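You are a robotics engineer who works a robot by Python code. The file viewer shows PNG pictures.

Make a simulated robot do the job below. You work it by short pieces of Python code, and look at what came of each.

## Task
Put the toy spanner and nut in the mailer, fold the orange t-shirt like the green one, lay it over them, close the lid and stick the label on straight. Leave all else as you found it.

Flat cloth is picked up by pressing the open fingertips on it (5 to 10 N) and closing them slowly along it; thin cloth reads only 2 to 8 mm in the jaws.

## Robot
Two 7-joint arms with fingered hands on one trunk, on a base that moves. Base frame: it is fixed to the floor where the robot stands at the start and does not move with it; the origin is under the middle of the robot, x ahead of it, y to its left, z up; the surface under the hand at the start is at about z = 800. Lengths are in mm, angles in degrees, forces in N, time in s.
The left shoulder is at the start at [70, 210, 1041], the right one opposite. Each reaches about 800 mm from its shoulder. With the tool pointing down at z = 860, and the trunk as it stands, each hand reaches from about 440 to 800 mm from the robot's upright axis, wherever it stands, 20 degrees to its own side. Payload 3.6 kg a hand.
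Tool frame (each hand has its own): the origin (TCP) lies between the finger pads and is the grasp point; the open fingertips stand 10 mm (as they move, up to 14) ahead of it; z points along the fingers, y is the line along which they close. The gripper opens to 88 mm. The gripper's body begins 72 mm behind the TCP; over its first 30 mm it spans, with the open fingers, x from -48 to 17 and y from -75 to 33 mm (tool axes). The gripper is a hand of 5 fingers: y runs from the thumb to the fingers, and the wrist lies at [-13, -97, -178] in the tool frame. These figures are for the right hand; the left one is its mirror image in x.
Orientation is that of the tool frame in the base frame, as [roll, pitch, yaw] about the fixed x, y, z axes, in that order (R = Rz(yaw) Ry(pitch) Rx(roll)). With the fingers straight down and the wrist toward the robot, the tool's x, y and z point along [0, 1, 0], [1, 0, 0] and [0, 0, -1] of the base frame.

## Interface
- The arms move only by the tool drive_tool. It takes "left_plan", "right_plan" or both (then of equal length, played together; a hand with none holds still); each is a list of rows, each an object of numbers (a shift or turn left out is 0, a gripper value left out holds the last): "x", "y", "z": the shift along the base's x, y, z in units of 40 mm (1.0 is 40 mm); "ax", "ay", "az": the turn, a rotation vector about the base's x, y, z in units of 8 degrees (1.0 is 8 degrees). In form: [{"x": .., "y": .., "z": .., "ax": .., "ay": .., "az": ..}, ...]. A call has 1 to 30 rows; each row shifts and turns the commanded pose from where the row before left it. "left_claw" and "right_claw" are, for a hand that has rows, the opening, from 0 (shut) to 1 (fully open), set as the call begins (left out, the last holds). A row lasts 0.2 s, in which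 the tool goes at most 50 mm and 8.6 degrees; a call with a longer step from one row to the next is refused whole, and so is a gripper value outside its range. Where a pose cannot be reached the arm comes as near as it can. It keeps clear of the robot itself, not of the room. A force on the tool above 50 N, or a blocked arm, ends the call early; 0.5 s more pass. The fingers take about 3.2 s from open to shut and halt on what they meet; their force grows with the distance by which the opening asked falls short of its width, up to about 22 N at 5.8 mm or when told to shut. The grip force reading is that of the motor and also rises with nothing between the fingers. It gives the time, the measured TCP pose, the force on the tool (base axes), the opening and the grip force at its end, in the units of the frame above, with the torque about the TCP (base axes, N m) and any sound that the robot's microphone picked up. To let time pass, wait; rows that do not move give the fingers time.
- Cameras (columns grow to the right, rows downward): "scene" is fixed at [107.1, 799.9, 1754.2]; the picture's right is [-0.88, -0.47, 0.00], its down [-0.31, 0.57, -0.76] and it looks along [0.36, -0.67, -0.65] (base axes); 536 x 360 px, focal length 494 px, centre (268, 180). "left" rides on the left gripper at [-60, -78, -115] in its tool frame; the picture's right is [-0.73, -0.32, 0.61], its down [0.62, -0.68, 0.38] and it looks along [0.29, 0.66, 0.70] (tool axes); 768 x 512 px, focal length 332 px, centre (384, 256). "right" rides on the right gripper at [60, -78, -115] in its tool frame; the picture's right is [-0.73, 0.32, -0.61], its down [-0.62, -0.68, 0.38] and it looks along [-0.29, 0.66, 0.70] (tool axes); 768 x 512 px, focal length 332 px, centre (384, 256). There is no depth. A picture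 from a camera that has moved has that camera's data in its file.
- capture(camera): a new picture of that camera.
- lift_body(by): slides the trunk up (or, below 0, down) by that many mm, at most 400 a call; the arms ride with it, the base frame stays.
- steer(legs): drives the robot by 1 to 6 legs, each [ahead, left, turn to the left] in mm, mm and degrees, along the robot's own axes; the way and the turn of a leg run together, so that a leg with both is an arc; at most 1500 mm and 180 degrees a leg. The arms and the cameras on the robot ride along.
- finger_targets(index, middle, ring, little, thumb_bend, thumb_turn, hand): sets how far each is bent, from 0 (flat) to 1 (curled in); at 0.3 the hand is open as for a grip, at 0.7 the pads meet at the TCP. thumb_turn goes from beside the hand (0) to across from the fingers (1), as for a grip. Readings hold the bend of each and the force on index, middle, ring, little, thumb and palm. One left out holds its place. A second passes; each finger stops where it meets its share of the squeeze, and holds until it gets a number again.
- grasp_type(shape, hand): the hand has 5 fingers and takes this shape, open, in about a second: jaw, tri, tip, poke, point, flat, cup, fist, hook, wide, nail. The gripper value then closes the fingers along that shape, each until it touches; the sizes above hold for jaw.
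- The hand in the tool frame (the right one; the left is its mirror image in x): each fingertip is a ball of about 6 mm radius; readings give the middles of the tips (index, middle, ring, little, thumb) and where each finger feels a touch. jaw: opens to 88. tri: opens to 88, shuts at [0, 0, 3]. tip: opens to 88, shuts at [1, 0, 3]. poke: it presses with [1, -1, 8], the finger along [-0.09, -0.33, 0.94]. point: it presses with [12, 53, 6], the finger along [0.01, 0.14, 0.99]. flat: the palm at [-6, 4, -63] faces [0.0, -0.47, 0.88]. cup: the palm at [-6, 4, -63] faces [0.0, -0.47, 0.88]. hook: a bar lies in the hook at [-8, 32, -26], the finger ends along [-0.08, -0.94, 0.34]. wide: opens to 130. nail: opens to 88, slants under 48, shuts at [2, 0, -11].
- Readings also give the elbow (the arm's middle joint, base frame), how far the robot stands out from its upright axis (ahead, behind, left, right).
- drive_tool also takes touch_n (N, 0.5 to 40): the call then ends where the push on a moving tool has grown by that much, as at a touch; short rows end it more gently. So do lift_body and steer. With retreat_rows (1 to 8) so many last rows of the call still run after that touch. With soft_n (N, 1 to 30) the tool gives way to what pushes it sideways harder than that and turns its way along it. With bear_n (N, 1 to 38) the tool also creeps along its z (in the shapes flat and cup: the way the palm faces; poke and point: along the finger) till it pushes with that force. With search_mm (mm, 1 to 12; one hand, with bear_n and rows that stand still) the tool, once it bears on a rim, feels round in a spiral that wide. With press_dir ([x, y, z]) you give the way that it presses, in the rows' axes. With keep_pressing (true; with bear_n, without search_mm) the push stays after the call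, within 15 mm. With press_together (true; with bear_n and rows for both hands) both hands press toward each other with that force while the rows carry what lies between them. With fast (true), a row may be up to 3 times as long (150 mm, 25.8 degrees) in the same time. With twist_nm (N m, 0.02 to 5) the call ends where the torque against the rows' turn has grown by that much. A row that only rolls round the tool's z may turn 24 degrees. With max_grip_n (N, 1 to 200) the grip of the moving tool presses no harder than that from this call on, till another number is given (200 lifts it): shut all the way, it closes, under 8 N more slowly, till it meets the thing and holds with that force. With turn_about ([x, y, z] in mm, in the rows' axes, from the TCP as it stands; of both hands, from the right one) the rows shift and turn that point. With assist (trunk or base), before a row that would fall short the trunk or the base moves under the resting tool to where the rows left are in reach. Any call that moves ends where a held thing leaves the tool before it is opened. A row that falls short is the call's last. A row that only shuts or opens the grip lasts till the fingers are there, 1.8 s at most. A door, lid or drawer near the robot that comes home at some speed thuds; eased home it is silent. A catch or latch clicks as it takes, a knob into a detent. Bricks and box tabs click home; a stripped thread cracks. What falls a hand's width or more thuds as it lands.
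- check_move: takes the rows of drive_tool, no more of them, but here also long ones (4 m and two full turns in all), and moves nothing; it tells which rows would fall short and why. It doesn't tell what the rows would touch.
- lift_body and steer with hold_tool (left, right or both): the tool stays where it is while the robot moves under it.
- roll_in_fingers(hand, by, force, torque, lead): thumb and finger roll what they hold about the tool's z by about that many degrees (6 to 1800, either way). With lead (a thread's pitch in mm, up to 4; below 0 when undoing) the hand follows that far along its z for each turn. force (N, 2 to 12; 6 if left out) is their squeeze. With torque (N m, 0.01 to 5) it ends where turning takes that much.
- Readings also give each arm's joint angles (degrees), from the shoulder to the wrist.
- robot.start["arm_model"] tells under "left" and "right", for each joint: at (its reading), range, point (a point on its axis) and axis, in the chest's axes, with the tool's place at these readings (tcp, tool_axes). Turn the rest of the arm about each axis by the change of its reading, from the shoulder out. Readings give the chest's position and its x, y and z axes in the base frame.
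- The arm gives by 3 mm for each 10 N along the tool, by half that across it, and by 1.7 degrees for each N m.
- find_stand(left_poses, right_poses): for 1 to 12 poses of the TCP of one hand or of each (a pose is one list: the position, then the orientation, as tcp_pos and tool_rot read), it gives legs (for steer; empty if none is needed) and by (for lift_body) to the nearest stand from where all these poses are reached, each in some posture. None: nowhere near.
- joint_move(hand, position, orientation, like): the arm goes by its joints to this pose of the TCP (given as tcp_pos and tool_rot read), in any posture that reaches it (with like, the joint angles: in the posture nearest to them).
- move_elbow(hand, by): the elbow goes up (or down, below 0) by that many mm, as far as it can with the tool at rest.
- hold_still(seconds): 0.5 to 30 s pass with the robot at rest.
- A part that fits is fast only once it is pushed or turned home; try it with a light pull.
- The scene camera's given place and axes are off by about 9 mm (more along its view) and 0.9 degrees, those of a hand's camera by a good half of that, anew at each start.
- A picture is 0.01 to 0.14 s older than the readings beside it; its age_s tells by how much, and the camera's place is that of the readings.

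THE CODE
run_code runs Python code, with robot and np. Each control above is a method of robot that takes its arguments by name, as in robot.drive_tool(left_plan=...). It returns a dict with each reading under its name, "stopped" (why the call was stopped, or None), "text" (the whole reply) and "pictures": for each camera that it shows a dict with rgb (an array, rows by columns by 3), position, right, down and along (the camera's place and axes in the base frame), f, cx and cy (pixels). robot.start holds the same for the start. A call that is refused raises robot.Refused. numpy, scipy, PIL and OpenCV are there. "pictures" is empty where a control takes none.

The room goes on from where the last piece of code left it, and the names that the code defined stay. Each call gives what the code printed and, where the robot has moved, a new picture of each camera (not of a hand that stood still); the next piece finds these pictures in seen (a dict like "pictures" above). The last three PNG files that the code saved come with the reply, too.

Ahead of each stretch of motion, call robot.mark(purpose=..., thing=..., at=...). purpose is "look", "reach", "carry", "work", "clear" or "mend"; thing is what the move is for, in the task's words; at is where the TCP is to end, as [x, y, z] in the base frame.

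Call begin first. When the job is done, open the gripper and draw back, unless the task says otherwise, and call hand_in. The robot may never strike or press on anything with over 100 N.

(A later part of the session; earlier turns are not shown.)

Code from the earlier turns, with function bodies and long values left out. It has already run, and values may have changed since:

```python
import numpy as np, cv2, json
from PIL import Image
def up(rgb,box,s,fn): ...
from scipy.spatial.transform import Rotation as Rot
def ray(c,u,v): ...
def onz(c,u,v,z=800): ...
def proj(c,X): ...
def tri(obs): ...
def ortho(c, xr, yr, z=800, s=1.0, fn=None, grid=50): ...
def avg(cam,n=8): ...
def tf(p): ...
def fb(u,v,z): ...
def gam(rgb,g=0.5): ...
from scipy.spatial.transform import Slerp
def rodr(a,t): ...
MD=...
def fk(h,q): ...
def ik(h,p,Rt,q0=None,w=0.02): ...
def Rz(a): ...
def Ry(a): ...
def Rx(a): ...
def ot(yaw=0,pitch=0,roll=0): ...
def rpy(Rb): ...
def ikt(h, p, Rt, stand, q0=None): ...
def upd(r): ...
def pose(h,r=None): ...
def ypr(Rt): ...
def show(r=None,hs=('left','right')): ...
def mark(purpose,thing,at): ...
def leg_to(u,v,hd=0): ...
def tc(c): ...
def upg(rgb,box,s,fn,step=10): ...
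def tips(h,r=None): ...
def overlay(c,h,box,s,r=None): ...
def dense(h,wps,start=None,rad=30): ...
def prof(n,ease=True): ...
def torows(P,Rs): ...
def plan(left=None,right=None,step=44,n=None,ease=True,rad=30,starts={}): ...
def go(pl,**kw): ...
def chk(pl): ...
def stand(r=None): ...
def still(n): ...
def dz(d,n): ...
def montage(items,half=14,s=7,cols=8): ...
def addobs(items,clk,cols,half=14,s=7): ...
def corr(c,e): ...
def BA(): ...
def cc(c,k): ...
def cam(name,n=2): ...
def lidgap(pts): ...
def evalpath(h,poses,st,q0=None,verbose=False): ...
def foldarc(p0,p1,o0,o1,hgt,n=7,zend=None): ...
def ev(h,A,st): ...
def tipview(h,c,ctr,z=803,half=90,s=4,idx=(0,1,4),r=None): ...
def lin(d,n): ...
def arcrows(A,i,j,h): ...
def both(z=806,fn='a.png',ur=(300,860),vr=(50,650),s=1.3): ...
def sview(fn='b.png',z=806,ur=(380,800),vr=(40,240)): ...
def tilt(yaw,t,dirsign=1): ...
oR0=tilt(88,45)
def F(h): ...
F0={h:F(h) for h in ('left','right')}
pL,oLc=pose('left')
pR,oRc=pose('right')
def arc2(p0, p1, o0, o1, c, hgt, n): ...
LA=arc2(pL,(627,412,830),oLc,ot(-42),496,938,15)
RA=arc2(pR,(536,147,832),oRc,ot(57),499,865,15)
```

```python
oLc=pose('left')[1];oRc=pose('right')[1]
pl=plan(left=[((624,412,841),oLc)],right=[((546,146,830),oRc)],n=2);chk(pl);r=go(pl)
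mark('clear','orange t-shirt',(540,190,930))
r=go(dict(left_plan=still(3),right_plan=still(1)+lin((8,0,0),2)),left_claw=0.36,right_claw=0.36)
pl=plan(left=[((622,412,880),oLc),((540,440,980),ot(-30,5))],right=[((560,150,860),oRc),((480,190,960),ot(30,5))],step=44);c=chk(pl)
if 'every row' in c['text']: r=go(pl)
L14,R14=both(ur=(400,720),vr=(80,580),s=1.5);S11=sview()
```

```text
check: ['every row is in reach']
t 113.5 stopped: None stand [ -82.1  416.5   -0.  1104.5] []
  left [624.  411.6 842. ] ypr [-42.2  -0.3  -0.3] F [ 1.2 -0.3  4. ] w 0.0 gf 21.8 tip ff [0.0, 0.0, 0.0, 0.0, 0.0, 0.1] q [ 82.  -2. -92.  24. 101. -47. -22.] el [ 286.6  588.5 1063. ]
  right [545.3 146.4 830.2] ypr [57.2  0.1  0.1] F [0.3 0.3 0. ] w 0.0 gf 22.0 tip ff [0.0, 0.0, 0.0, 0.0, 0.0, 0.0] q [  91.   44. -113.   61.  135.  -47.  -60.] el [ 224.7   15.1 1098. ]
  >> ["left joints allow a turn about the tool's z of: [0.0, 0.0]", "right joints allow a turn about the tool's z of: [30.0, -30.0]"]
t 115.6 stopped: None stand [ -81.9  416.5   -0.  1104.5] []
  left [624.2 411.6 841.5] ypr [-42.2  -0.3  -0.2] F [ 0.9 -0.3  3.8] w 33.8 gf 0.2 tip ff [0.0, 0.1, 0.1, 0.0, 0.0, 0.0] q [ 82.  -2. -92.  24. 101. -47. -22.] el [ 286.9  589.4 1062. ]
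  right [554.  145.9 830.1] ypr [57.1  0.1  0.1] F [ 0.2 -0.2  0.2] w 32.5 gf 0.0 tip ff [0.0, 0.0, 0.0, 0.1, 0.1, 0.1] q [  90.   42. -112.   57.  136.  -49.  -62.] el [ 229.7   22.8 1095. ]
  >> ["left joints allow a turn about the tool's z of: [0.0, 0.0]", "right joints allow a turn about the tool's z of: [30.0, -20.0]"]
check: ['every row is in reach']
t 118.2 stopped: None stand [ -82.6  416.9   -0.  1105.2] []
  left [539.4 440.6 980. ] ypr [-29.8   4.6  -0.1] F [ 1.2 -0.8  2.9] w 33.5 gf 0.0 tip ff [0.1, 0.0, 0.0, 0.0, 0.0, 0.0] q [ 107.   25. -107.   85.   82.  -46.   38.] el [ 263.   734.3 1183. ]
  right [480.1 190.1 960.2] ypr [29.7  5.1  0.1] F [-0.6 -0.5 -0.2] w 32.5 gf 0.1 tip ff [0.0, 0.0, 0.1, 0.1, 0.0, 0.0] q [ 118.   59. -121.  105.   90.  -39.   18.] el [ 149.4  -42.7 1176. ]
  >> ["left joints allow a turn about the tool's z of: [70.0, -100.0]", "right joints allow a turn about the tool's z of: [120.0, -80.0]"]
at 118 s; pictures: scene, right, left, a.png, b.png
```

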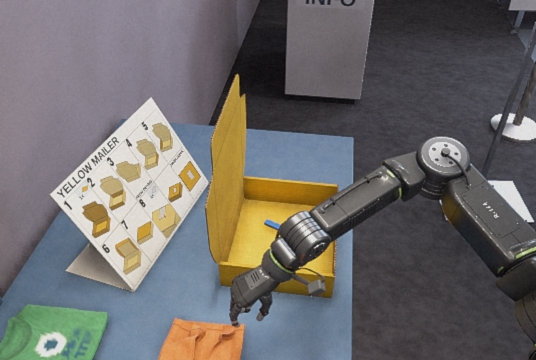

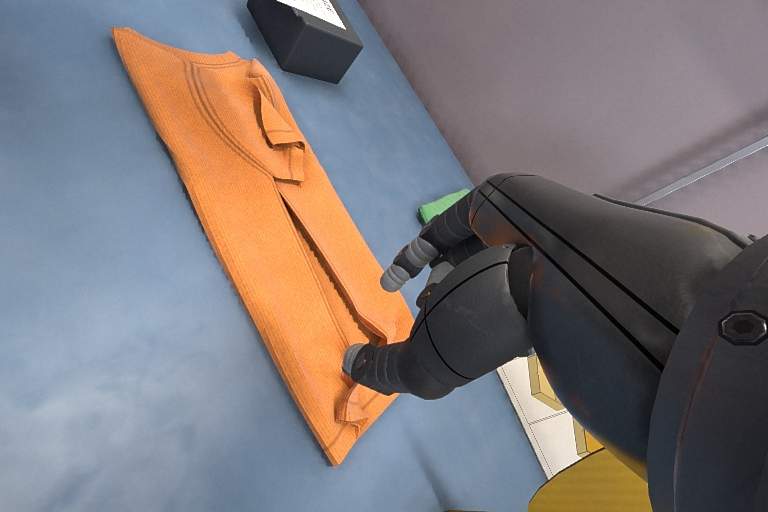

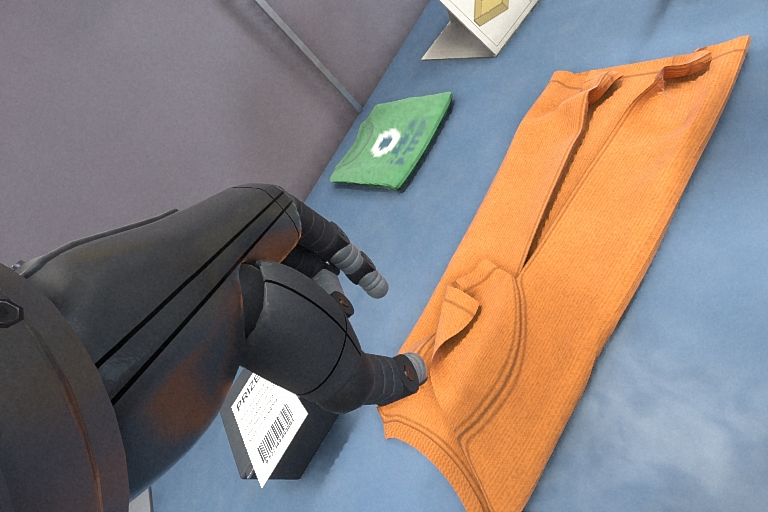

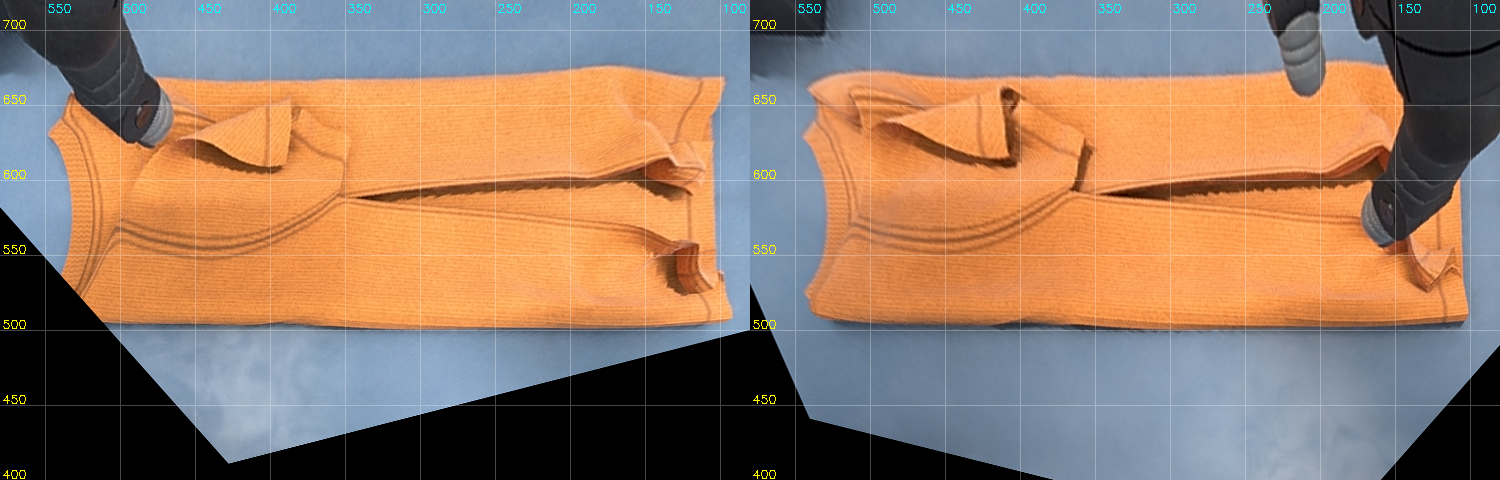

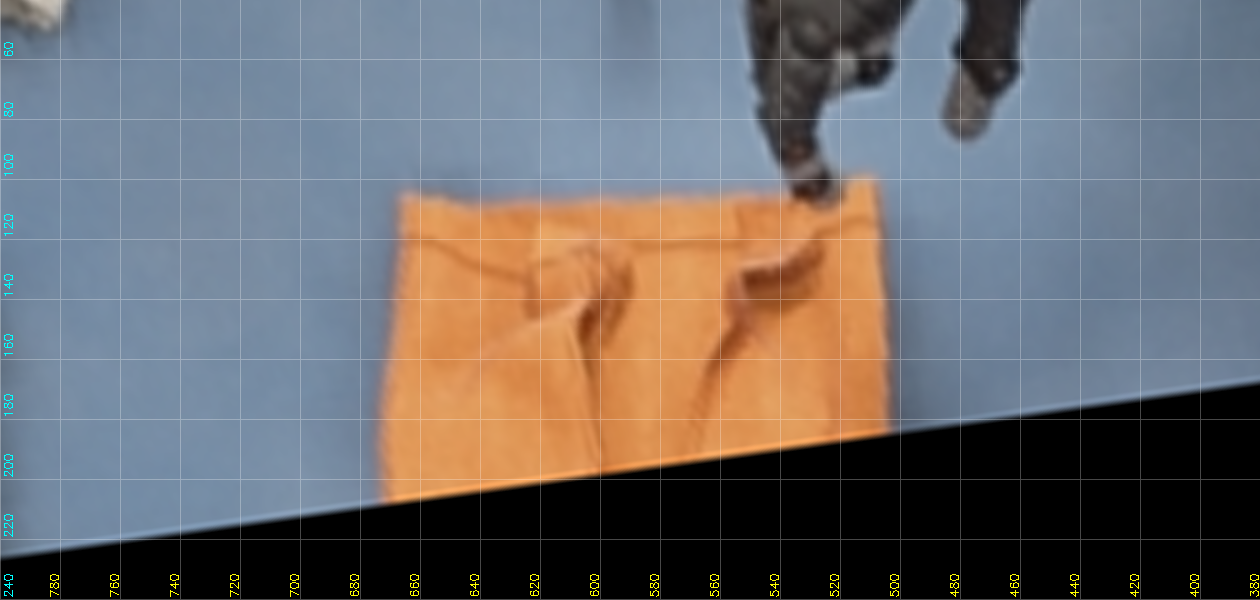

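```python
import time
def brodr(a,t):
    K=np.array([[0,-a[2],a[1]],[a[2],0,-a[0]],[-a[1],a[0],0]]);return np.eye(3)+np.sin(t)[...,None,None]*K+(1-np.cos(t))[...,None,None]*(K@K)
def bfk(h,q,st):
    m=MD[h];sh=q.shape[:-1];Rm=brodr([0,0,1],np.radians(st[...,2]))+np.zeros(sh+(3,3));t=np.stack([st[...,0],st[...,1],st[...,3]],-1)+np.zeros(sh+(3,));pts=[]
    for i in range(7):
        pts.append(Rm@m['pt'][i]+t)
        r=brodr(m['ax'][i],np.radians(q[...,i]-m['at'][i]));t=t+(Rm@(m['pt'][i]-r@m['pt'][i])[...,None])[...,0];Rm=Rm@r
    return Rm@m['tcp']+t,Rm@m['R'],np.stack(pts,-2)
HS=np.array([(3,33,-25,11),(6,30,-62,14),(-12,30,-62,14),(-33,24,-66,15),(-20,10,-42,19),(-12,-5,-85,33),(-12,-35,-108,35),(0,-35,-25,11),(3,-48,-60,16),(-13,-62,-132,43),(-13,-97,-178,50),(62,-80,-117,24)],float)
def spheres(h,p,Rt,pts=None):
    S=HS[:,:3]*([1,1,1] if h=='right' else [-1,1,1]);C=p[...,None,:]+np.einsum('...ij,kj->...ki',Rt,S);rad=HS[:,3]
    if pts is not None:
        sh,el,wr=pts[...,1,:],pts[...,3,:],pts[...,5,:]
        ex=[wr+(el-wr)*f for f in (.25,.5,.75,1)]+[el+(sh-el)*f for f in (.3,.6)]
        C=np.concatenate([C,np.stack(ex,-2)],-2);rad=np.r_[rad,48,48,50,58,55,55]
    return C,rad
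def boxd(C,lo,hi):
    c=(np.array(lo)+hi)/2;e=(np.array(hi)-lo)/2;d=np.abs(C-c)-e
    return np.linalg.norm(np.maximum(d,0),axis=-1)+np.minimum(d.max(-1),0)
OB={'table':((272,-670,700),(1070,910,803)),'printer':((668,534,700),(810,657,877)),'lid':((578,-378,700),(588,56,1205)),'box':((321,-321,700),(585,0,878)),'card':((770,-380,700),(980,45,1100))}
def lm(f,x0,it=60,eps=1e-2):
    x=x0.copy();lam=1.;r=f(x[None])[0];c=r@r
    for k in range(it):
        J=((f(x+eps*np.eye(len(x)))-r)/eps).T;g=J.T@r;H=J.T@J
        L=lam*np.array([.03,.2,1,5,30,300]);X=np.array([x-np.linalg.solve(H+l*np.eye(len(x)),g) for l in L]);Rr=f(X);cs=(Rr**2).sum(1);i=cs.argmin()
        if cs[i]<c:
            gain=c-cs[i];x,r,c,lam=X[i],Rr[i],cs[i],max(L[i],1e-4)
            if gain<1e-4*c:break
        else:
            lam*=300
            if lam>1e7:break
    return x,c
def common(Q,st,obs,mg=12,hh=14):
    # Q[h]: (B,K,7)
    res=[];G={};SP={}
    for h in Q:
        p,Rt,pts=bfk(h,Q[h],st);G[h]=(p,Rt,pts);C,rad=spheres(h,p,Rt,pts);SP[h]=(C,rad);B=len(p)
        lo,hi=MD[h]['rng'].T;m=np.array([6,6,8,0,6,5,8]);lo=lo+m;hi=hi-m;lo[3]=24;hi[3]=138
        res+=[2*np.maximum(0,lo-Q[h]).reshape(B,-1),2*np.maximum(0,Q[h]-hi).reshape(B,-1)]
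        for k,(a,b) in obs.items(): res.append(2*np.maximum(0,(4 if k=='table' else mg)+rad-boxd(C,a,b)).reshape(B,-1))
        Rb=brodr([0,0,1],np.radians(st[...,2]));Cl=np.einsum('...ji,...kj->...ki',Rb,C[...,:-2,:]-np.stack([st[...,0],st[...,1],st[...,3]],-1)[...,None,:])
        res.append(np.maximum(0,20+rad[:-2]-boxd(Cl,(-250,-150,-900),(110,150,350))).reshape(B,-1))
    if len(Q)==2:
        (Ca,ra),(Cb,rb)=SP['left'],SP['right']
        res.append(1.5*np.maximum(0,hh+ra[:,None]+rb[None]-np.linalg.norm(Ca[...,:,None,:]-Cb[...,None,:,:],axis=-1)).reshape(B,-1))
    return res,G
def rvec(Rm): return np.degrees(Rot.from_matrix(Rm.reshape(-1,3,3)).as_rotvec()).reshape(Rm.shape[:-2]+(3,))
def fold3cost(far):
    K=5;vs=np.array([520,450,326,215,145]);zs=np.array([812,950,1000,930,850])
    def f(X):
        B=len(X);st=X[:,None,:4]*np.ones((1,K,1));Q={'left':X[:,4:4+7*K].reshape(B,K,7),'right':X[:,4+7*K:].reshape(B,K,7)}
        res,G=common(Q,st,OB)
        res+=[np.maximum(0,X[:,:1]-100),np.maximum(0,np.abs(X[:,2:3])-45)*3,np.maximum(0,1000-X[:,3:4]),np.maximum(0,X[:,3:4]-1380)]
        for h in Q:
            p,Rt,_=G[h];T=np.stack([np.full(K,652 if h==far else 518),vs,zs],1);res.append(1.5*(p-T).reshape(B,-1))
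            res+=[300*Rt[:,0,2,1:2],200*np.maximum(0,Rt[:,0,2,2:3]+.62)]
            rel=Rt@Rt[:,:1].transpose(0,1,3,2)
            for k,(a,w) in enumerate([(0,0),(45,.06),(80,.06),(115,.08),(150,.35)]):
                if k: res.append(w*rvec(rel[:,k]@Rx(a).T))
            res.append(15*(rel[:,-1,:,0]-[1,0,0]));res.append(.05*np.diff(Q[h],axis=1).reshape(B,-1));res.append(.1*np.diff(Q[h],2,axis=1).reshape(B,-1))
        return np.concatenate(res,1)
    return f,K
rng=np.random.default_rng(0);SOL=[];t0=time.time()
while time.time()-t0<50:
    far='left' if rng.random()<.6 else 'right';f,K=fold3cost(far)
    def rq(): return np.array([rng.uniform(40,100),rng.uniform(0,50),rng.uniform(-120,-50),rng.uniform(50,110),rng.uniform(-30,120),rng.uniform(-70,-20),rng.uniform(-90,140)])
    x0=np.r_[rng.uniform(-60,80),rng.uniform(250,550),rng.uniform(-35,35),1150,np.tile(rq(),K),np.tile(rq(),K)]
    x,c=lm(f,x0);SOL.append((c,far,x))
SOL.sort(key=lambda s:s[0]);print(len(SOL))
def rep(s,K=5):
    c,far,x=s;print(round(c),far,x[:4])
    for i,h in enumerate(('left','right')):
        q=x[4+7*K*i:4+7*K*(i+1)].reshape(K,7);p,Rt,_=bfk(h,q,x[:4]);print('   ',h,'start',ypr(Rt[0]),'end',ypr(Rt[-1]),'rel',rvec(Rt[-1]@Rt[0].T),'q0',np.round(q[0]),'q1',np.round(q[-1]))
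for s in SOL[:6]:rep(s)
```

```text
34
961 left [  75.7  482.   -40.  1152.5]
    left start [-93.2   0.2  52.5] end [110.8 -72.4 -75.4] rel [100.9 -19.4 -31.5] q0 [  82.   92. -132.  121.  -43.  -30.   57.] q1 [  78.  -17. -139.   24. -103.   77.   94.]
    right start [-59.3   0.1  52.1] end [  74.6  -35.9 -101.9] rel [149.3   8.8 -50.6] q0 [ 26. -18. -91.  82. -30. -76. 137.] q1 [ 45.  34. -77.  92. 127.  -4. 160.]
995 left [  62.7  487.1  -35.1 1062.3]
    left start [-106.9    0.1   52.4] end [129.8 -66.9 -49.9] rel [ 92.8 -27.7 -33.8] q0 [ 60.  96. -89. 122.  30.  -5. -16.] q1 [  94.  -18. -138.   32.   94.  -77. -102.]
    right start [ 53.6   0.2 -52.2] end [-44.2   5.8  80.6] rel [139.1   8.4 -41.1] q0 [ 55. -18. -94.  94.   1. -76.   6.] q1 [ 26.  31. -40. 100.  53. -14.  68.]
1010 left [  60.3  469.5  -29.8 1117.9]
    left start [-98.3   0.1  52.5] end [117.8 -67.  -56.2] rel [ 97.  -27.2 -43.4] q0 [ 14.  82. -47. 117.  -0. -13.   8.] q1 [  81.  -18. -117.   31.   62.  -76. -104.]
    right start [ 49.2   0.2 -52.2] end [-41.6   1.7  82.8] rel [141.7   8.7 -40.2] q0 [ 45. -18. -94.  86. -11. -76.   9.] q1 [ 34.  43. -63.  96.  98.   8.  38.]
1017 left [ -45.4  473.7  -17.6 1053.7]
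    left start [-26.4  -0.   52.8] end [ 28.4  -5.2 -87.3] rel [-144.1   -0.2   29.8] q0 [  96.   26. -124.   82.   36.  -76.   51.] q1 [ 64. -15. -71.  24. 136.  31.  18.]
    right start [ 42.3   0.1 -52.2] end [-36.3  11.1  77.7] rel [131.9   1.  -29. ] q0 [ 74. -17. -98.  73.  15. -76.  26.] q1 [ 32.  41. -39.  89.  86.  -8.  38.]
1020 left [   7.5  377.7    1.8 1093.5]
    left start [-20.4   0.1  53.5] end [ 22.2  -5.  -87.2] rel [-143.2    0.    24.3] q0 [ 29. -18. -11.  78. -50. -61. -23.] q1 [  71.  -17. -117.   40.  -30.  -35. -135.]
    right start [ 33.4  -0.  -38.5] end [-37.    2.4  82.6] rel [125.4  -5.5 -38.8] q0 [  96.  -18. -122.   77.   52.  -76.   67.] q1 [-14.  49. -10. 117. -35. -13. 162.]
1023 left [ -38.2  463.5  -17.1 1080.3]
    left start [-27.2  -0.   52.8] end [ 28.9  -5.2 -87.3] rel [-144.3    0.2   30.3] q0 [  92.   27. -122.   83.   32.  -76.   52.] q1 [ 59. -16. -60.  24. 121.  30.  20.]
    right start [ 43.3   0.1 -52.2] end [-36.2  11.6  77.4] rel [131.6   2.  -29.2] q0 [ 58. -17. -86.  71.  -2. -76.  14.] q1 [ 25.  36. -31.  89.  90. -10.  25.]
at 118 s; pictures: none, as the robot has not moved
```

```python
def flipcost(far,T,sgn,obs,angs=(0,40,70,100,135),ws=(0,.15,.25,.3,.45),tmax=.62,ulim=100):
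    K=len(angs)
    def f(X):
        B=len(X);st=X[:,None,:4]*np.ones((1,K,1));Q={'left':X[:,4:4+7*K].reshape(B,K,7),'right':X[:,4+7*K:].reshape(B,K,7)}
        res,G=common(Q,st,obs)
        res+=[np.maximum(0,X[:,:1]-ulim),np.maximum(0,np.abs(X[:,2:3])-45)*3,np.maximum(0,1000-X[:,3:4]),np.maximum(0,X[:,3:4]-1380)]
        for h in Q:
            p,Rt,_=G[h];res.append(1.5*(p-T[0 if h==far else 1]).reshape(B,-1))
            res+=[300*Rt[:,0,2,1:2],200*np.maximum(0,Rt[:,0,2,2:3]+tmax)]
            rel=Rt@Rt[:,:1].transpose(0,1,3,2)
            for k in range(1,K): res.append(ws[k]*rvec(rel[:,k]@Rx(sgn*angs[k]).T))
            res.append(15*(rel[:,-1,:,0]-[1,0,0]));res.append(.06*np.diff(Q[h],axis=1).reshape(B,-1));res.append(.1*np.diff(Q[h],2,axis=1).reshape(B,-1))
        return np.concatenate(res,1)
    return f,K
def search(T,sgn,obs,secs,vr=(250,550),**kw):
    S=[];t0=time.time()
    while time.time()-t0<secs:
        far='left' if rng.random()<.5 else 'right';f,K=flipcost(far,T,sgn,obs,**kw)
        x0=np.r_[rng.uniform(-60,80),rng.uniform(*vr),rng.uniform(-35,35),1150,np.tile(rq(),K),np.tile(rq(),K)]
        x,c=lm(f,x0);S.append((c,far,x))
    S.sort(key=lambda s:s[0]);return S
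def mkT(uf,un,vs,zs): return [np.stack([np.array(u)*np.ones(len(vs)),vs,zs],1) for u in (uf,un)]
S_0=search(mkT(652,518,[520,450,326,215,145],[812,950,1000,930,850]),1,OB,45)
for s in S_0[:3]:rep(s)
print('shifted')
S_1=search(mkT(652,518,[520,500,426,325,255],[812,950,1000,930,850]),1,OB,45)
for s in S_1[:3]:rep(s)
```

```text
1080 left [ 100.   456.9  -33.  1106.7]
    left start [-109.2    0.2   53. ] end [147.7 -68.2 -39.6] rel [ 89.6 -21.8 -25.4] q0 [ 103.   99. -139.  122.   77.    0.  -75.] q1 [  94.  -17. -139.   44.   95.  -76.  -84.]
    right start [ 51.7   0.2 -52.5] end [-42.2  18.5  73.2] rel [126.9   0.1 -33.1] q0 [ 30. -18. -90.  93. -21. -76.  -5.] q1 [ 12.  32. -35. 106.  51.  -8.  47.]
1087 left [  96.7  463.4  -34.  1108.2]
    left start [-109.6    0.2   53. ] end [147.4 -68.2 -39.8] rel [ 89.5 -22.3 -25.1] q0 [ 103.   99. -139.  121.   80.    1.  -78.] q1 [  93.  -17. -139.   41.   96.  -76.  -86.]
    right start [ 51.3   0.2 -52.4] end [-42.5  18.   73.6] rel [127.4  -0.4 -33.4] q0 [ 33. -18. -91.  92. -18. -76.  -2.] q1 [ 30.  43. -60. 104. 115.  11.  -2.]
1135 left [  89.7  504.   -40.6 1123.4]
    left start [-99.1   0.3  52.8] end [157.7 -72.  -32.3] rel [ 88.8 -14.2 -28.3] q0 [  95.   97. -138.  126.  -34.  -23.   42.] q1 [  85.  -17. -139.   25.   94.  -77.  -87.]
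    right start [ 47.6   0.2 -52.5] end [-41.7  17.2  74. ] rel [127.5  -3.  -31.3] q0 [ 27. -18. -89.  90. -21. -70.  -8.] q1 [ 15.  10. -19.  89.  86. -32.  -2.]
shifted
699 left [  69.4  411.2  -19.4 1149.3]
    left start [-105.     0.2   52.5] end [152.8 -70.1 -50.5] rel [ 94.6  -8.8 -14.8] q0 [  94.   69. -139.  104.   78.   15.  -65.] q1 [  90.  -18. -140.   49.   88.  -78.  -74.]
    right start [ 50.3   0.1 -52.2] end [-28.6  26.2  68.1] rel [118.    6.8 -21.6] q0 [ 34. -18. -88.  79. -23. -76.   8.] q1 [  2.  25. -35. 107.  22.  -4.  56.]
802 left [  37.9  453.4  -25.9 1152.5]
    left start [-105.     0.3   52.5] end [154.4 -71.4 -48.6] rel [ 93.6  -9.7 -14.1] q0 [ 57.  76. -94. 102.  56.   4. -49.] q1 [  83.  -17. -140.   30.   88.  -78.  -83.]
    right start [ 51.    0.  -52.1] end [-30.2  25.6  68.5] rel [118.5   6.3 -23.4] q0 [ 42. -18. -93.  77. -14. -69.  11.] q1 [ 17.  25. -46.  95. 140.  -0. -53.]
1007 right [  40.1  264.5   27.8 1155.7]
    left start [ 35.4   0.2 -52.2] end [-30.4  17.6  60.5] rel [112.8  -6.6 -25.9] q0 [ 34.  33. -61.  97.  21. -31.  93.] q1 [ 28. -18. -85.  76. -51. -76.  23.]
    right start [-67.1   0.1  30.4] end [  75.9  -85.1 -159.6] rel [ 94.4  14.9 -19.8] q0 [  79.  -17. -139.   27.   82.  -77.  161.] q1 [ -3.  51. -11. 106.  64. -33. 164.]
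at 118 s; pictures: none, as the robot has not moved
```

```python
def standcost(PO,obs,ulim=100,hlim=30,wo=4.,fix=None):
    K=len(next(iter(PO.values())));hs=list(PO)
    def f(X):
        B=len(X);st=X[:,None,:4]*np.ones((1,K,1));Q={h:X[:,4+7*K*i:4+7*K*(i+1)].reshape(B,K,7) for i,h in enumerate(hs)}
        res,G=common(Q,st,obs)
        res+=[np.maximum(0,X[:,:1]-ulim),np.maximum(0,np.abs(X[:,2:3])-hlim)*3,.2*X[:,2:3],np.maximum(0,1000-X[:,3:4]),np.maximum(0,X[:,3:4]-1380)]
        if fix is not None: res.append((X[:,:4]-fix[0])*fix[1])
        for h in Q:
            p,Rt,_=G[h];res.append(1.5*(p-np.array([a[0] for a in PO[h]])).reshape(B,-1))
            res.append(wo*rvec(Rt@np.array([a[1].T for a in PO[h]])).reshape(B,-1));res.append(.03*np.diff(Q[h],axis=1).reshape(B,-1))
            res.append(.03*(Q[h][...,2]+100).reshape(B,-1));res.append(.02*(Q[h][...,5]+40).reshape(B,-1))
        return np.concatenate(res,1)
    return f,K
def findstand(PO,obs,st0,n=3,**kw):
    f,K=standcost(PO,obs,**kw);S=[]
    for i in range(n):
        x0=np.r_[np.array(st0,float)+(rng.normal(size=4)*[30,40,8,40] if i else 0),np.concatenate([np.tile(np.array([90,25,-105,80,80,-50,20.])+rng.normal(size=7)*10*(i>0),K) for h in PO])]
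        x,c=lm(f,x0,80);S.append((c,x))
    c,x=min(S,key=lambda s:s[0]);print('cost',round(c),'stand',x[:4])
    SP={}
    for i,h in enumerate(PO):
        q=x[4+7*K*i:4+7*K*(i+1)].reshape(K,7);p,Rt,pts=bfk(h,q,x[:4]);C,rad=spheres(h,p,Rt,pts);SP[h]=(C,rad)
        for k in range(K): print('  ',h[0],np.round(q[k]),'ep',round(np.linalg.norm(p[k]-PO[h][k][0]),1),'eo',round(np.linalg.norm(rvec(Rt[k]@PO[h][k][1].T)),1),{n:int((boxd(C[k],a,b)-rad).min()) for n,(a,b) in obs.items() if (boxd(C[k],a,b)-rad).min()<40 and n!='table'})
    if len(PO)==2:
        (Ca,ra),(Cb,rb)=SP['left'],SP['right'];print('   hands gap',(np.linalg.norm(Ca[:,:,None]-Cb[:,None],axis=-1)-ra[:,None]-rb[None]).min((1,2)))
    return x
vs=[125,190,323,440,500];zs=[811,930,985,910,840]
PO={'left':[(np.array([638,v,z]),ot(-80)) for v,z in zip(vs,zs)],'right':[(np.array([535,v,z]),ot(72)) for v,z in zip(vs,zs)]}
x=findstand(PO,OB,(90,380,0,1150))
# transfer: spine at v 323 -> box
vs=[335,400,200,-200,-130,-60];zs=[811,960,1130,1130,960,850];us=[0,0,-130,-135,-135,-135]
PO2={'left':[(np.array([648+u,v,z]),ot(-80)) for u,v,z in zip(us,vs,zs)],'right':[(np.array([522+u,v,z]),ot(72)) for u,v,z in zip(us,vs,zs)]}
x=findstand({h:PO2[h][:3] for h in PO2},OB,(90,380,0,1150))
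OBb={k:v for k,v in OB.items() if k!='box'};OBb.update(wl=((321,-11,700),(585,0,878)),wr=((321,-321,700),(585,-310,878)),wf=((321,-321,700),(325,0,878)))
x=findstand({h:PO2[h][3:] for h in PO2},OBb,(-50,-130,0,1200))
```

```text
cost 27 stand [  88.8  291.2    0.7 1040. ]
   l [  92.   -5. -105.   55.  119.  -45.  -31.] ep 0.0 eo 0.0 {}
   l [ 105.    7. -102.   67.  125.  -53.  -29.] ep 0.0 eo 0.0 {}
   l [ 111.   27. -101.   78.  129.  -62.  -36.] ep 0.0 eo 0.0 {}
   l [ 104.   44. -103.   84.  128.  -61.  -49.] ep 0.0 eo 0.0 {}
   l [  96.   50. -104.   82.  127.  -60.  -60.] ep 0.0 eo 0.0 {'printer': 22}
   r [  94.   65. -105.  117.  102.  -45.  -26.] ep 2.0 eo 0.7 {'lid': 10}
   r [ 109.   55. -100.  116.  110.  -54.  -13.] ep 0.0 eo 0.0 {'lid': 21}
   r [114.  31. -97. 106. 110. -53.   4.] ep 0.0 eo 0.0 {}
   r [ 107.   10. -101.   95.   97.  -45.   16.] ep 0.0 eo 0.0 {}
   r [  99.   -2. -104.   84.   89.  -41.   19.] ep 0.0 eo 0.0 {}
   hands gap [28.2 27.9 27.9 27.9 27.9]
cost 7 stand [  13.8  352.9   -1.  1055.8]
   l [  88.    8. -105.   43.  131.  -55.  -58.] ep 0.0 eo 0.0 {}
   l [ 104.   18. -104.   49.  135.  -68.  -54.] ep 0.0 eo 0.0 {}
   l [ 125.   -2. -101.   52.  141.  -69.  -25.] ep 0.0 eo 0.0 {}
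   r [  94.   31. -107.   96.  100.  -38.  -14.] ep 0.0 eo 0.0 {}
   r [ 109.   21. -101.   90.  113.  -49.   -9.] ep 0.0 eo 0.0 {}
   r [133.  58. -94. 110. 134. -76. -14.] ep 0.0 eo 0.0 {}
   hands gap [35.6 35.6 35.6]
cost 162 stand [ -62.6 -155.    -0.6 1220.9]
   l [ 105.   15. -100.   66.  126.  -59.  -35.] ep 0.0 eo 0.0 {'lid': 13}
   l [  88.   25. -103.   73.  119.  -47.  -45.] ep 0.0 eo 0.0 {'lid': 13}
   l [  75.   29. -101.   64.  120.  -44.  -62.] ep 5.3 eo 0.3 {'lid': 13, 'wl': 9}
   r [103.  43. -90. 112. 105. -58.  -4.] ep 0.0 eo 0.0 {}
   r [ 84.  31. -98. 108.  77. -44.   8.] ep 0.0 eo 0.0 {}
   r [  71.   16. -101.   91.   64.  -37.   10.] ep 4.0 eo 0.3 {'wl': 9, 'wf': 38}
   hands gap [35.6 35.6 34.2]
at 118 s; pictures: none, as the robot has not moved
```

```python
mark('reach','orange t-shirt',(535,124,850))
r=upd(robot.steer(legs=[leg_to(85,291,0)],hold_tool='both'));show()
upd(robot.grasp_type(shape='tri',hand='right'));upd(robot.grasp_type(shape='tri',hand='left'))
oL=ot(-82);oR=ot(66)
pl=plan(left=[((640,300,950),ot(-70)),((640,128,900),oL),((640,128,850),oL)],right=[((525,130,900),oR),((533,124,850),oR)]);c=chk(pl)
if 'every row' in c['text']:
    r=go(pl,left_claw=0.34,right_claw=0.34)
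    print(tips('left')[[0,1,4]],tips('right')[[0,1,4]])
    L8,R8=cam('left'),cam('right')
    Image.fromarray(np.hstack([tipview('left',L8,(600,150),z=807),tipview('right',R8,(560,150),z=807)])).save('a.png')
```

```text
t 123.2 stopped: None stand [  83.9  294.5   -0.1 1104.8] []
  left [539.8 442.9 979.8] ypr [-29.9   4.8  -0.1] F [ 0.8 -0.5  3. ] w 33.5 gf 0.1 tip ff [0.0, 0.0, 0.0, 0.1, 0.1, 0.0] q [ 116.   63. -110.  132.   72.  -53.   48.] el [ 304.6  763.9 1169. ]
  right [479.7 192.8 960.2] ypr [29.6  5.1  0. ] F [ 0.1 -0.4  0.4] w 32.5 gf 0.1 tip ff [0.0, 0.1, 0.1, 0.0, 0.0, 0.0] q [ 122.   55. -117.  144.   59.  -55.   72.] el [ 325.5 -152.5 1198. ]
check: ['every row is in reach']
t 128.3 stopped: None stand [  84.7  292.8   -0.1 1106. ] []
  left [640.3 126.5 849.7] ypr [-82.    0.1   0.1] F [ 2.1 -0.2  7. ] w 28.2 gf 0.1 tri ff [0.0, 0.0, 0.0, 0.0, 0.0, 0.0] q [ 84.  -4. -96.  52. 108. -49. -34.] el [ 453.6  451.1 1071. ]
  right [532.4 123.  849.8] ypr [65.9 -0.   0.1] F [ 0.9 -0.2  0.8] w 29.8 gf 0.0 tri ff [0.0, 0.0, 0.0, 0.1, 0.0, 0.0] q [ 105.   61. -124.  117.  100.  -33.  -20.] el [ 319.6 -171.6 1136. ]
  >> ["left joints allow a turn about the tool's z of: [20.0, -60.0]", "right joints allow a turn about the tool's z of: [0.0, -100.0]"]
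[[636.3 104.9 846.6]
 [650.  106.2 846.2]
 [637.1 146.9 846.6]] [[534.6 144.8 845. ]
 [547.1 139.1 846.5]
 [524.7 104.1 847.2]]
at 128 s; pictures: scene, right, left, a.png
```

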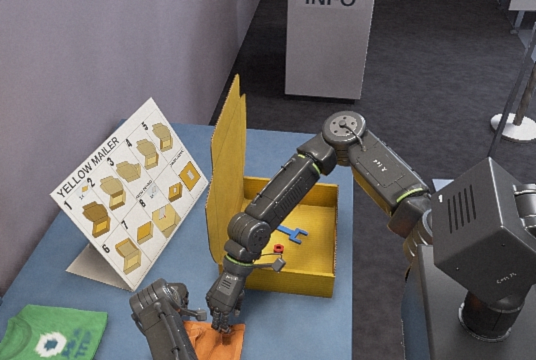

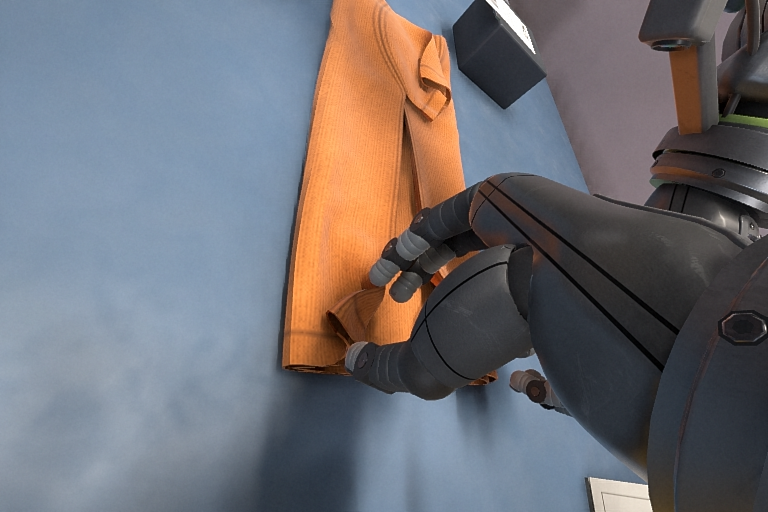

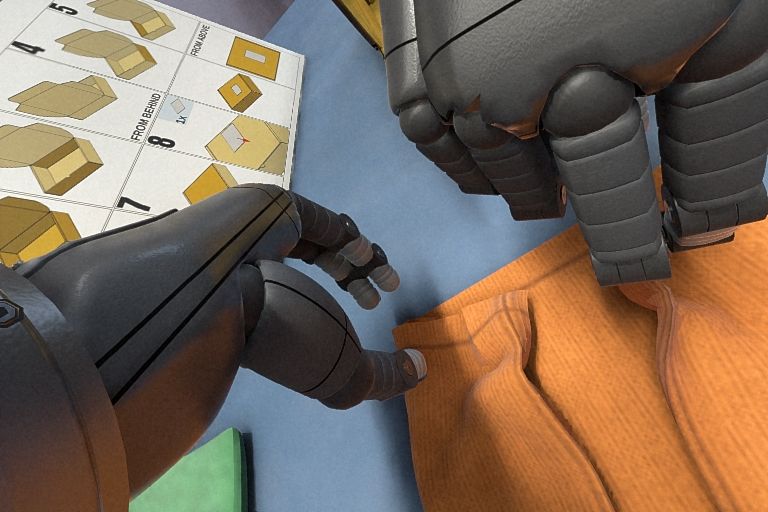

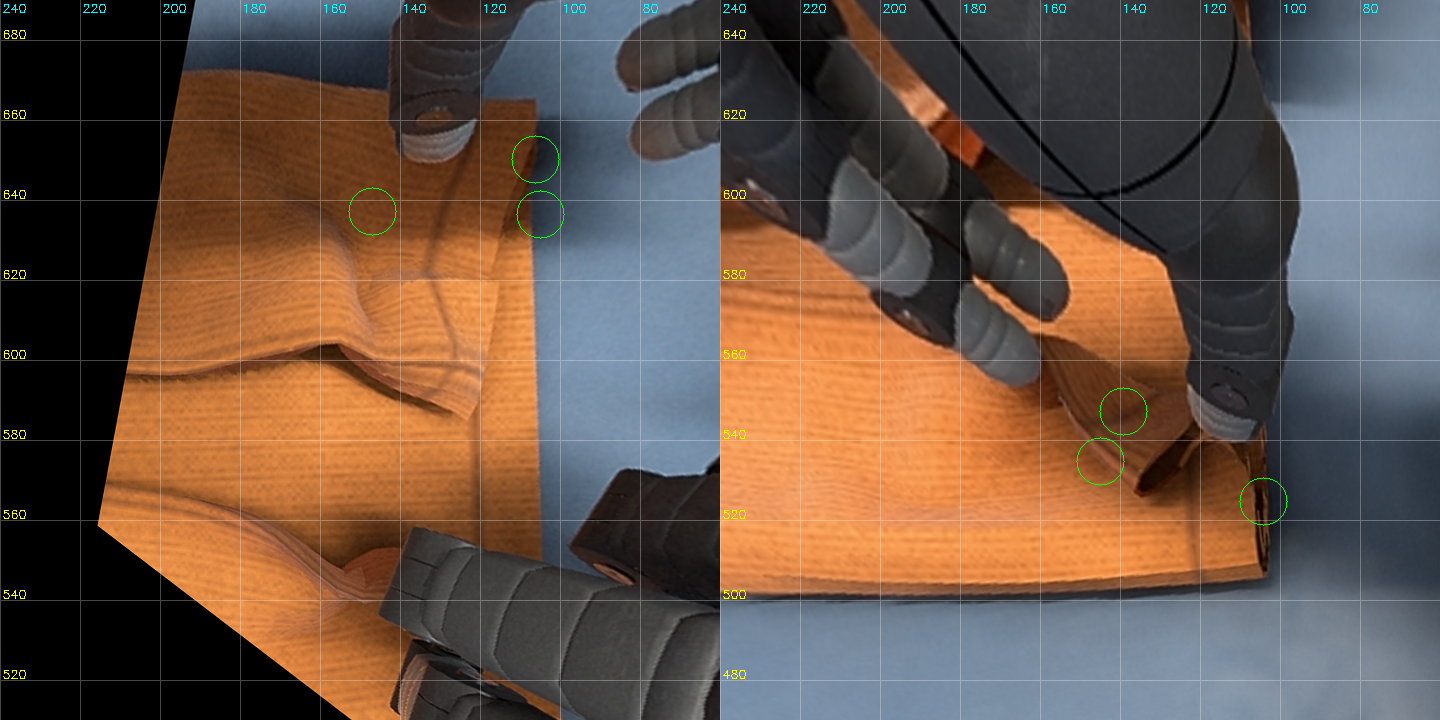

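```python
F0={h:F(h) for h in ('left','right')}
mark('reach','orange t-shirt',(534,126,811))
r=go(plan(left=[((639,131.5,816),oL)],right=[((534,126.5,816),oR)],step=13))
def press(target=7,hs=('left','right'),k=2.6,tries=3):
    for i in range(tries):
        d={h:target-(F(h)-F0[h])[2] for h in hs}
        if all(v<1.8 for v in d.values()):break
        go({h+'_plan':dz(-np.clip(d[h]/k+(1.5 if d[h]>target-1 else 0),0,4.5) if d[h]>1.2 else 0,1) for h in hs})
    print('dF',{h:F(h)-F0[h] for h in hs})
print({h:F(h)-F0[h] for h in F0})
press(7)
print(tips('left')[[0,1,4]],tips('right')[[0,1,4]])
```

```text
t 129.5 stopped: None stand [  84.6  292.9   -0.1 1106.1] []
  left [638.4 131.4 816.6] ypr [-81.9   0.1   0. ] F [ 2.9 -0.4  7.1] w 28.2 gf 0.2 tri ff [0.0, 0.0, 0.0, 0.0, 0.0, 0.0] q [ 80.  -4. -96.  51. 107. -47. -36.] el [ 450.5  451.1 1051. ]
  right [534.1 126.8 816. ] ypr [65.9 -0.   0.1] F [0.5 0.2 1.6] w 29.8 gf 0.1 tri ff [0.1, 0.0, 0.1, 0.0, 0.0, 0.0] q [ 100.   58. -124.  114.   97.  -29.  -20.] el [ 331.4 -165.3 1123. ]
  >> ["left joints allow a turn about the tool's z of: [20.0, -60.0]", "right joints allow a turn about the tool's z of: [0.0, -100.0]"]
{'left': array([ 0.8, -0.2,  0.1]), 'right': array([-0.4,  0.5,  0.8])}
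t 130.1 stopped: None stand [  84.1  293.1   -0.1 1106.1] []
  left [638.2 131.2 813.6] ypr [-82.    0.1   0.1] F [ 2.5 -0.2  8.3] w 28.2 gf 0.2 tri ff [0.1, 0.0, 0.0, 0.0, 0.0, 0.0] q [ 80.  -5. -96.  50. 107. -47. -36.] el [ 449.2  450.5 1049. ]
  right [534.2 127.3 814.4] ypr [65.9  0.1  0. ] F [0.5 0.3 5.2] w 29.8 gf 0.1 tri ff [0.0, 0.0, 0.0, 0.0, 0.0, 0.0] q [ 100.   58. -124.  114.   97.  -28.  -20.] el [ 331.8 -164.4 1122. ]
  >> ["left joints allow a turn about the tool's z of: [20.0, -60.0]", "right joints allow a turn about the tool's z of: [0.0, -100.0]"]
t 130.8 stopped: None stand [  83.2  293.5   -0.1 1106.1] []
  left [638.7 131.5 811.8] ypr [-81.9  -0.    0. ] F [ 2.  -0.2 11.2] w 32.5 gf 2.4 tri ff [0.0, 0.0, 0.0, 0.0, 0.1, 0.1] q [ 79.  -5. -96.  49. 107. -47. -37.] el [ 448.5  448.7 1047. ]
  right [534.5 127.  814. ] ypr [65.9  0.2 -0.1] F [0.7 1.1 8.2] w 29.4 gf 0.1 tri ff [0.0, 0.0, 0.0, 0.0, 0.1, 0.0] q [ 100.   58. -124.  114.   97.  -28.  -20.] el [ 331.8 -164.4 1121. ]
  >> ["left joints allow a turn about the tool's z of: [20.0, -20.0]", "right joints allow a turn about the tool's z of: [0.0, -100.0]"]
t 131.7 stopped: None stand [  83.3  293.4   -0.1 1106.1] []
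  left [638.5 131.5 810.9] ypr [-81.9   0.1   0.1] F [ 2.5 -1.1 12.3] w 21.7 gf 2.0 tri ff [0.0, 0.1, 0.0, 0.0, 0.1, 0.0] q [ 79.  -5. -96.  49. 106. -47. -37.] el [ 448.5  448.7 1047. ]
  right [534.4 126.9 813.8] ypr [66.   0.2 -0.1] F [0.7 0.9 7.8] w 31.9 gf 0.1 tri ff [0.0, 0.1, 0.0, 0.0, 0.0, 0.1] q [ 100.   58. -124.  114.   97.  -28.  -20.] el [ 331.8 -164.4 1121. ]
  >> ["left joints allow a turn about the tool's z of: [20.0, -20.0]", "right joints allow a turn about the tool's z of: [0.0, -110.0]"]
dF {'left': array([ 0.3, -0.9,  5.3]), 'right': array([-0.2,  1.1,  7. ])}
[[633.7 115.7 809.1]
 [648.  117.3 809. ]
 [636.2 142.4 809.8]] [[536.3 148.8 810.1]
 [549.2 143.  810.6]
 [525.1 106.2 812. ]]
at 132 s; pictures: scene, right, left
```

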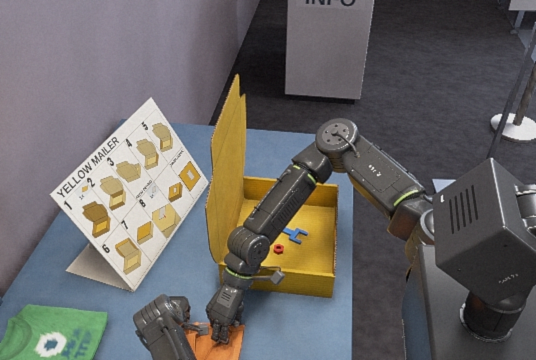

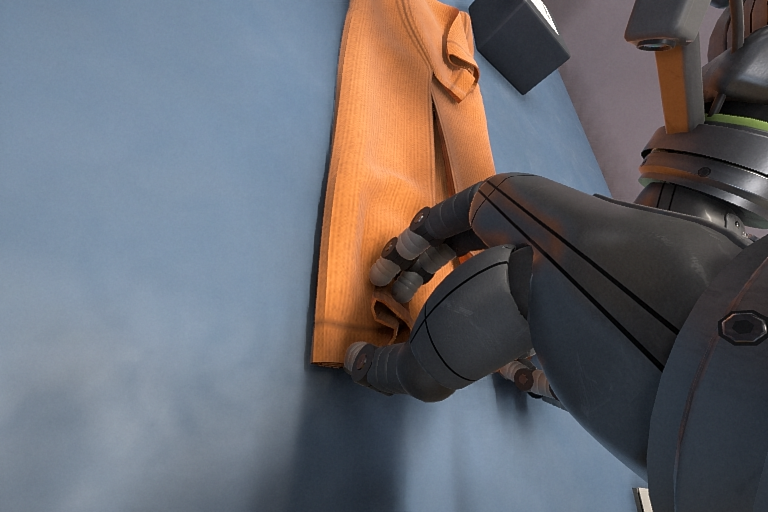

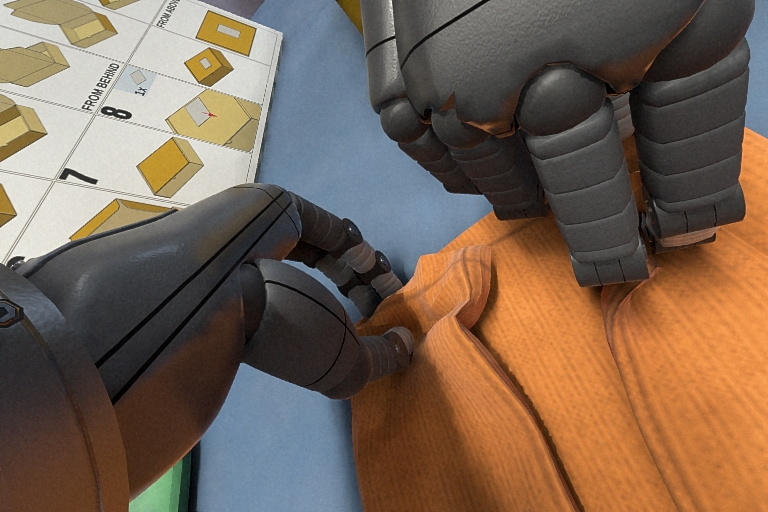

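```python
p,o=pose('right');oR2=ot(66,6)
pl=plan(right=[(p+[0,0,-1.5],oR2)],n=1);r=go(pl);print(F('right')-F0['right'],tips('right')[[0,1,4]])
mark('work','orange t-shirt',(539,137,812))
r=go(dict(left_plan=lin(-5*oL[:,1]+[0,0,-.5],5)+still(3),right_plan=lin(11*oR[:,1],6)+still(2)),left_claw=0,right_claw=0)
print({h:F(h)-F0[h] for h in F0});print(tips('left')[[0,1,4]],tips('right')[[0,1,4]])
```

```text
t 133.4 stopped: None stand [  82.9  293.2   -0.1 1106.1] []
  right [534.5 126.5 813.3] ypr [66.   5.7  0. ] F [-0.8 -0.5 10.2] w 20.8 gf 0.4 tri ff [0.0, 0.0, 0.0, 0.0, 0.0, 0.0] q [  96.   62. -121.  114.  103.  -24.  -29.] el [ 318.5 -174.5 1109. ]
  >> ["right joints allow a turn about the tool's z of: [0.0, -120.0]"]
[-1.7 -0.2  9.4] [[534.5 143.1 811.8]
 [547.1 138.  811.2]
 [528.9 114.4 810.9]]
t 135.6 stopped: None stand [  83.3  293.3   -0.1 1106.1] []
  left [638.1 136.2 811.3] ypr [-81.9   0.2   0.1] F [ 2.5 -2.2 13.5] w 4.3 gf 21.6 tri ff [0.0, 0.1, 0.0, 0.1, 0.0, 0.0] q [ 79.  -4. -96.  51. 106. -47. -36.] el [ 450.   455.6 1047. ]
  right [538.6 136.7 811.7] ypr [66.1  6.  -0. ] F [-0.4  0.4  6.9] w 1.6 gf 21.9 tri ff [0.1, 0.0, 0.0, 0.0, 0.1, 0.0] q [  96.   60. -121.  113.  101.  -23.  -27.] el [ 326.9 -169.  1109. ]
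  >> ["left joints allow a turn about the tool's z of: [20.0, -20.0]", "right joints allow a turn about the tool's z of: [0.0, -120.0]"]
{'left': array([ 0.4, -1.9,  6.5]), 'right': array([-1.3,  0.6,  6.1])}
[[633.2 126.3 807.9]
 [644.2 130.3 809.2]
 [634.8 142.5 810.7]] [[533.2 144.  810.5]
 [547.9 137.2 811.2]
 [537.2 138.5 813.4]]
at 136 s; pictures: scene, right, left
```

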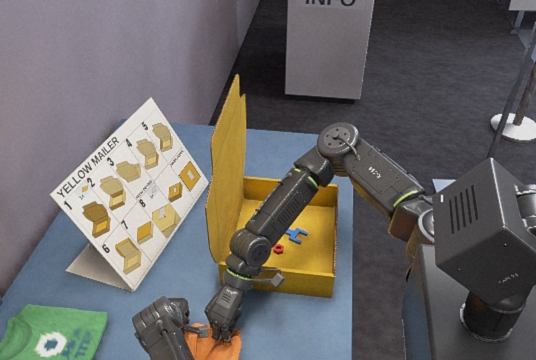

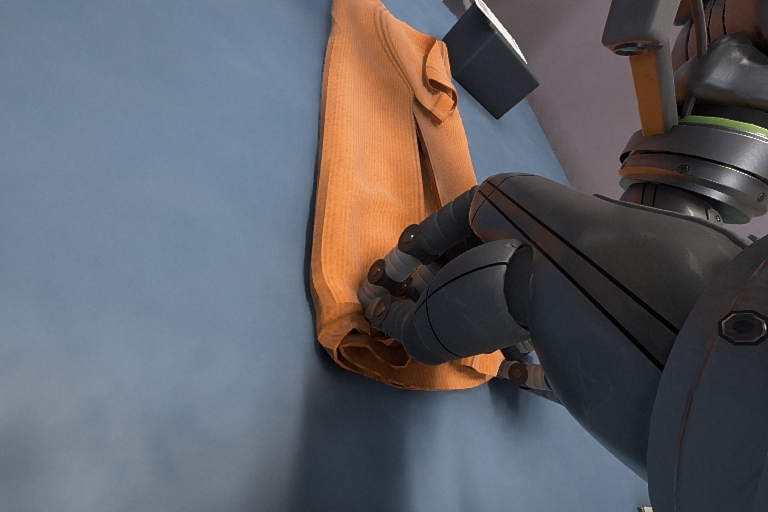

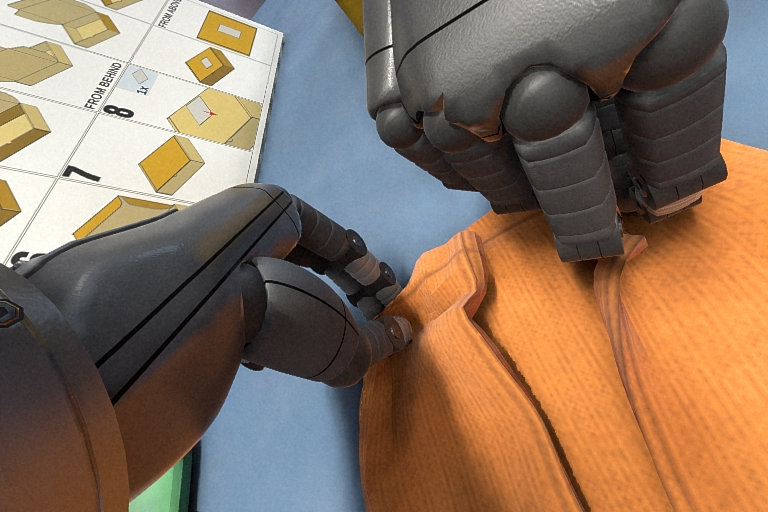

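```python
mark('work','orange t-shirt',(538,497,838))
pL,oLc=pose('left');pR,oRc=pose('right')
r=go(plan(left=[(pL+[0,5,42],oLc)],right=[(pR+[0,5,42],oRc)],n=4))
S11=cam('scene',8);upg(S11['rgb'],(150,280,270,360),10,'a.png')
R15=cam('right');upg(gam(R15['rgb'],.7),(240,230,560,480),4,'b.png',20)
```

```text
t 137.1 stopped: None stand [  84.8  292.9   -0.1 1106. ] []
  left [637.7 141.6 850.4] ypr [-81.9   0.1   0. ] F [1.8 0.3 6.5] w 4.0 gf 22.8 tri ff [0.1, 0.0, 0.0, 0.1, 0.0, 0.0] q [ 83.  -1. -94.  57. 106. -49. -32.] el [ 455.4  470.6 1069. ]
  right [538.4 141.7 851.2] ypr [66.1  5.8  0.1] F [ 0.1 -0.5 -0.2] w 0.3 gf 22.0 tri ff [0.0, 0.0, 0.0, 0.0, 0.1, 0.0] q [ 100.   61. -119.  117.  101.  -28.  -22.] el [ 320.2 -172.9 1122. ]
  >> ["left joints allow a turn about the tool's z of: [20.0, -70.0]", "right joints allow a turn about the tool's z of: [0.0, -120.0]"]
at 137 s; pictures: scene, right, left, a.png, b.png
```

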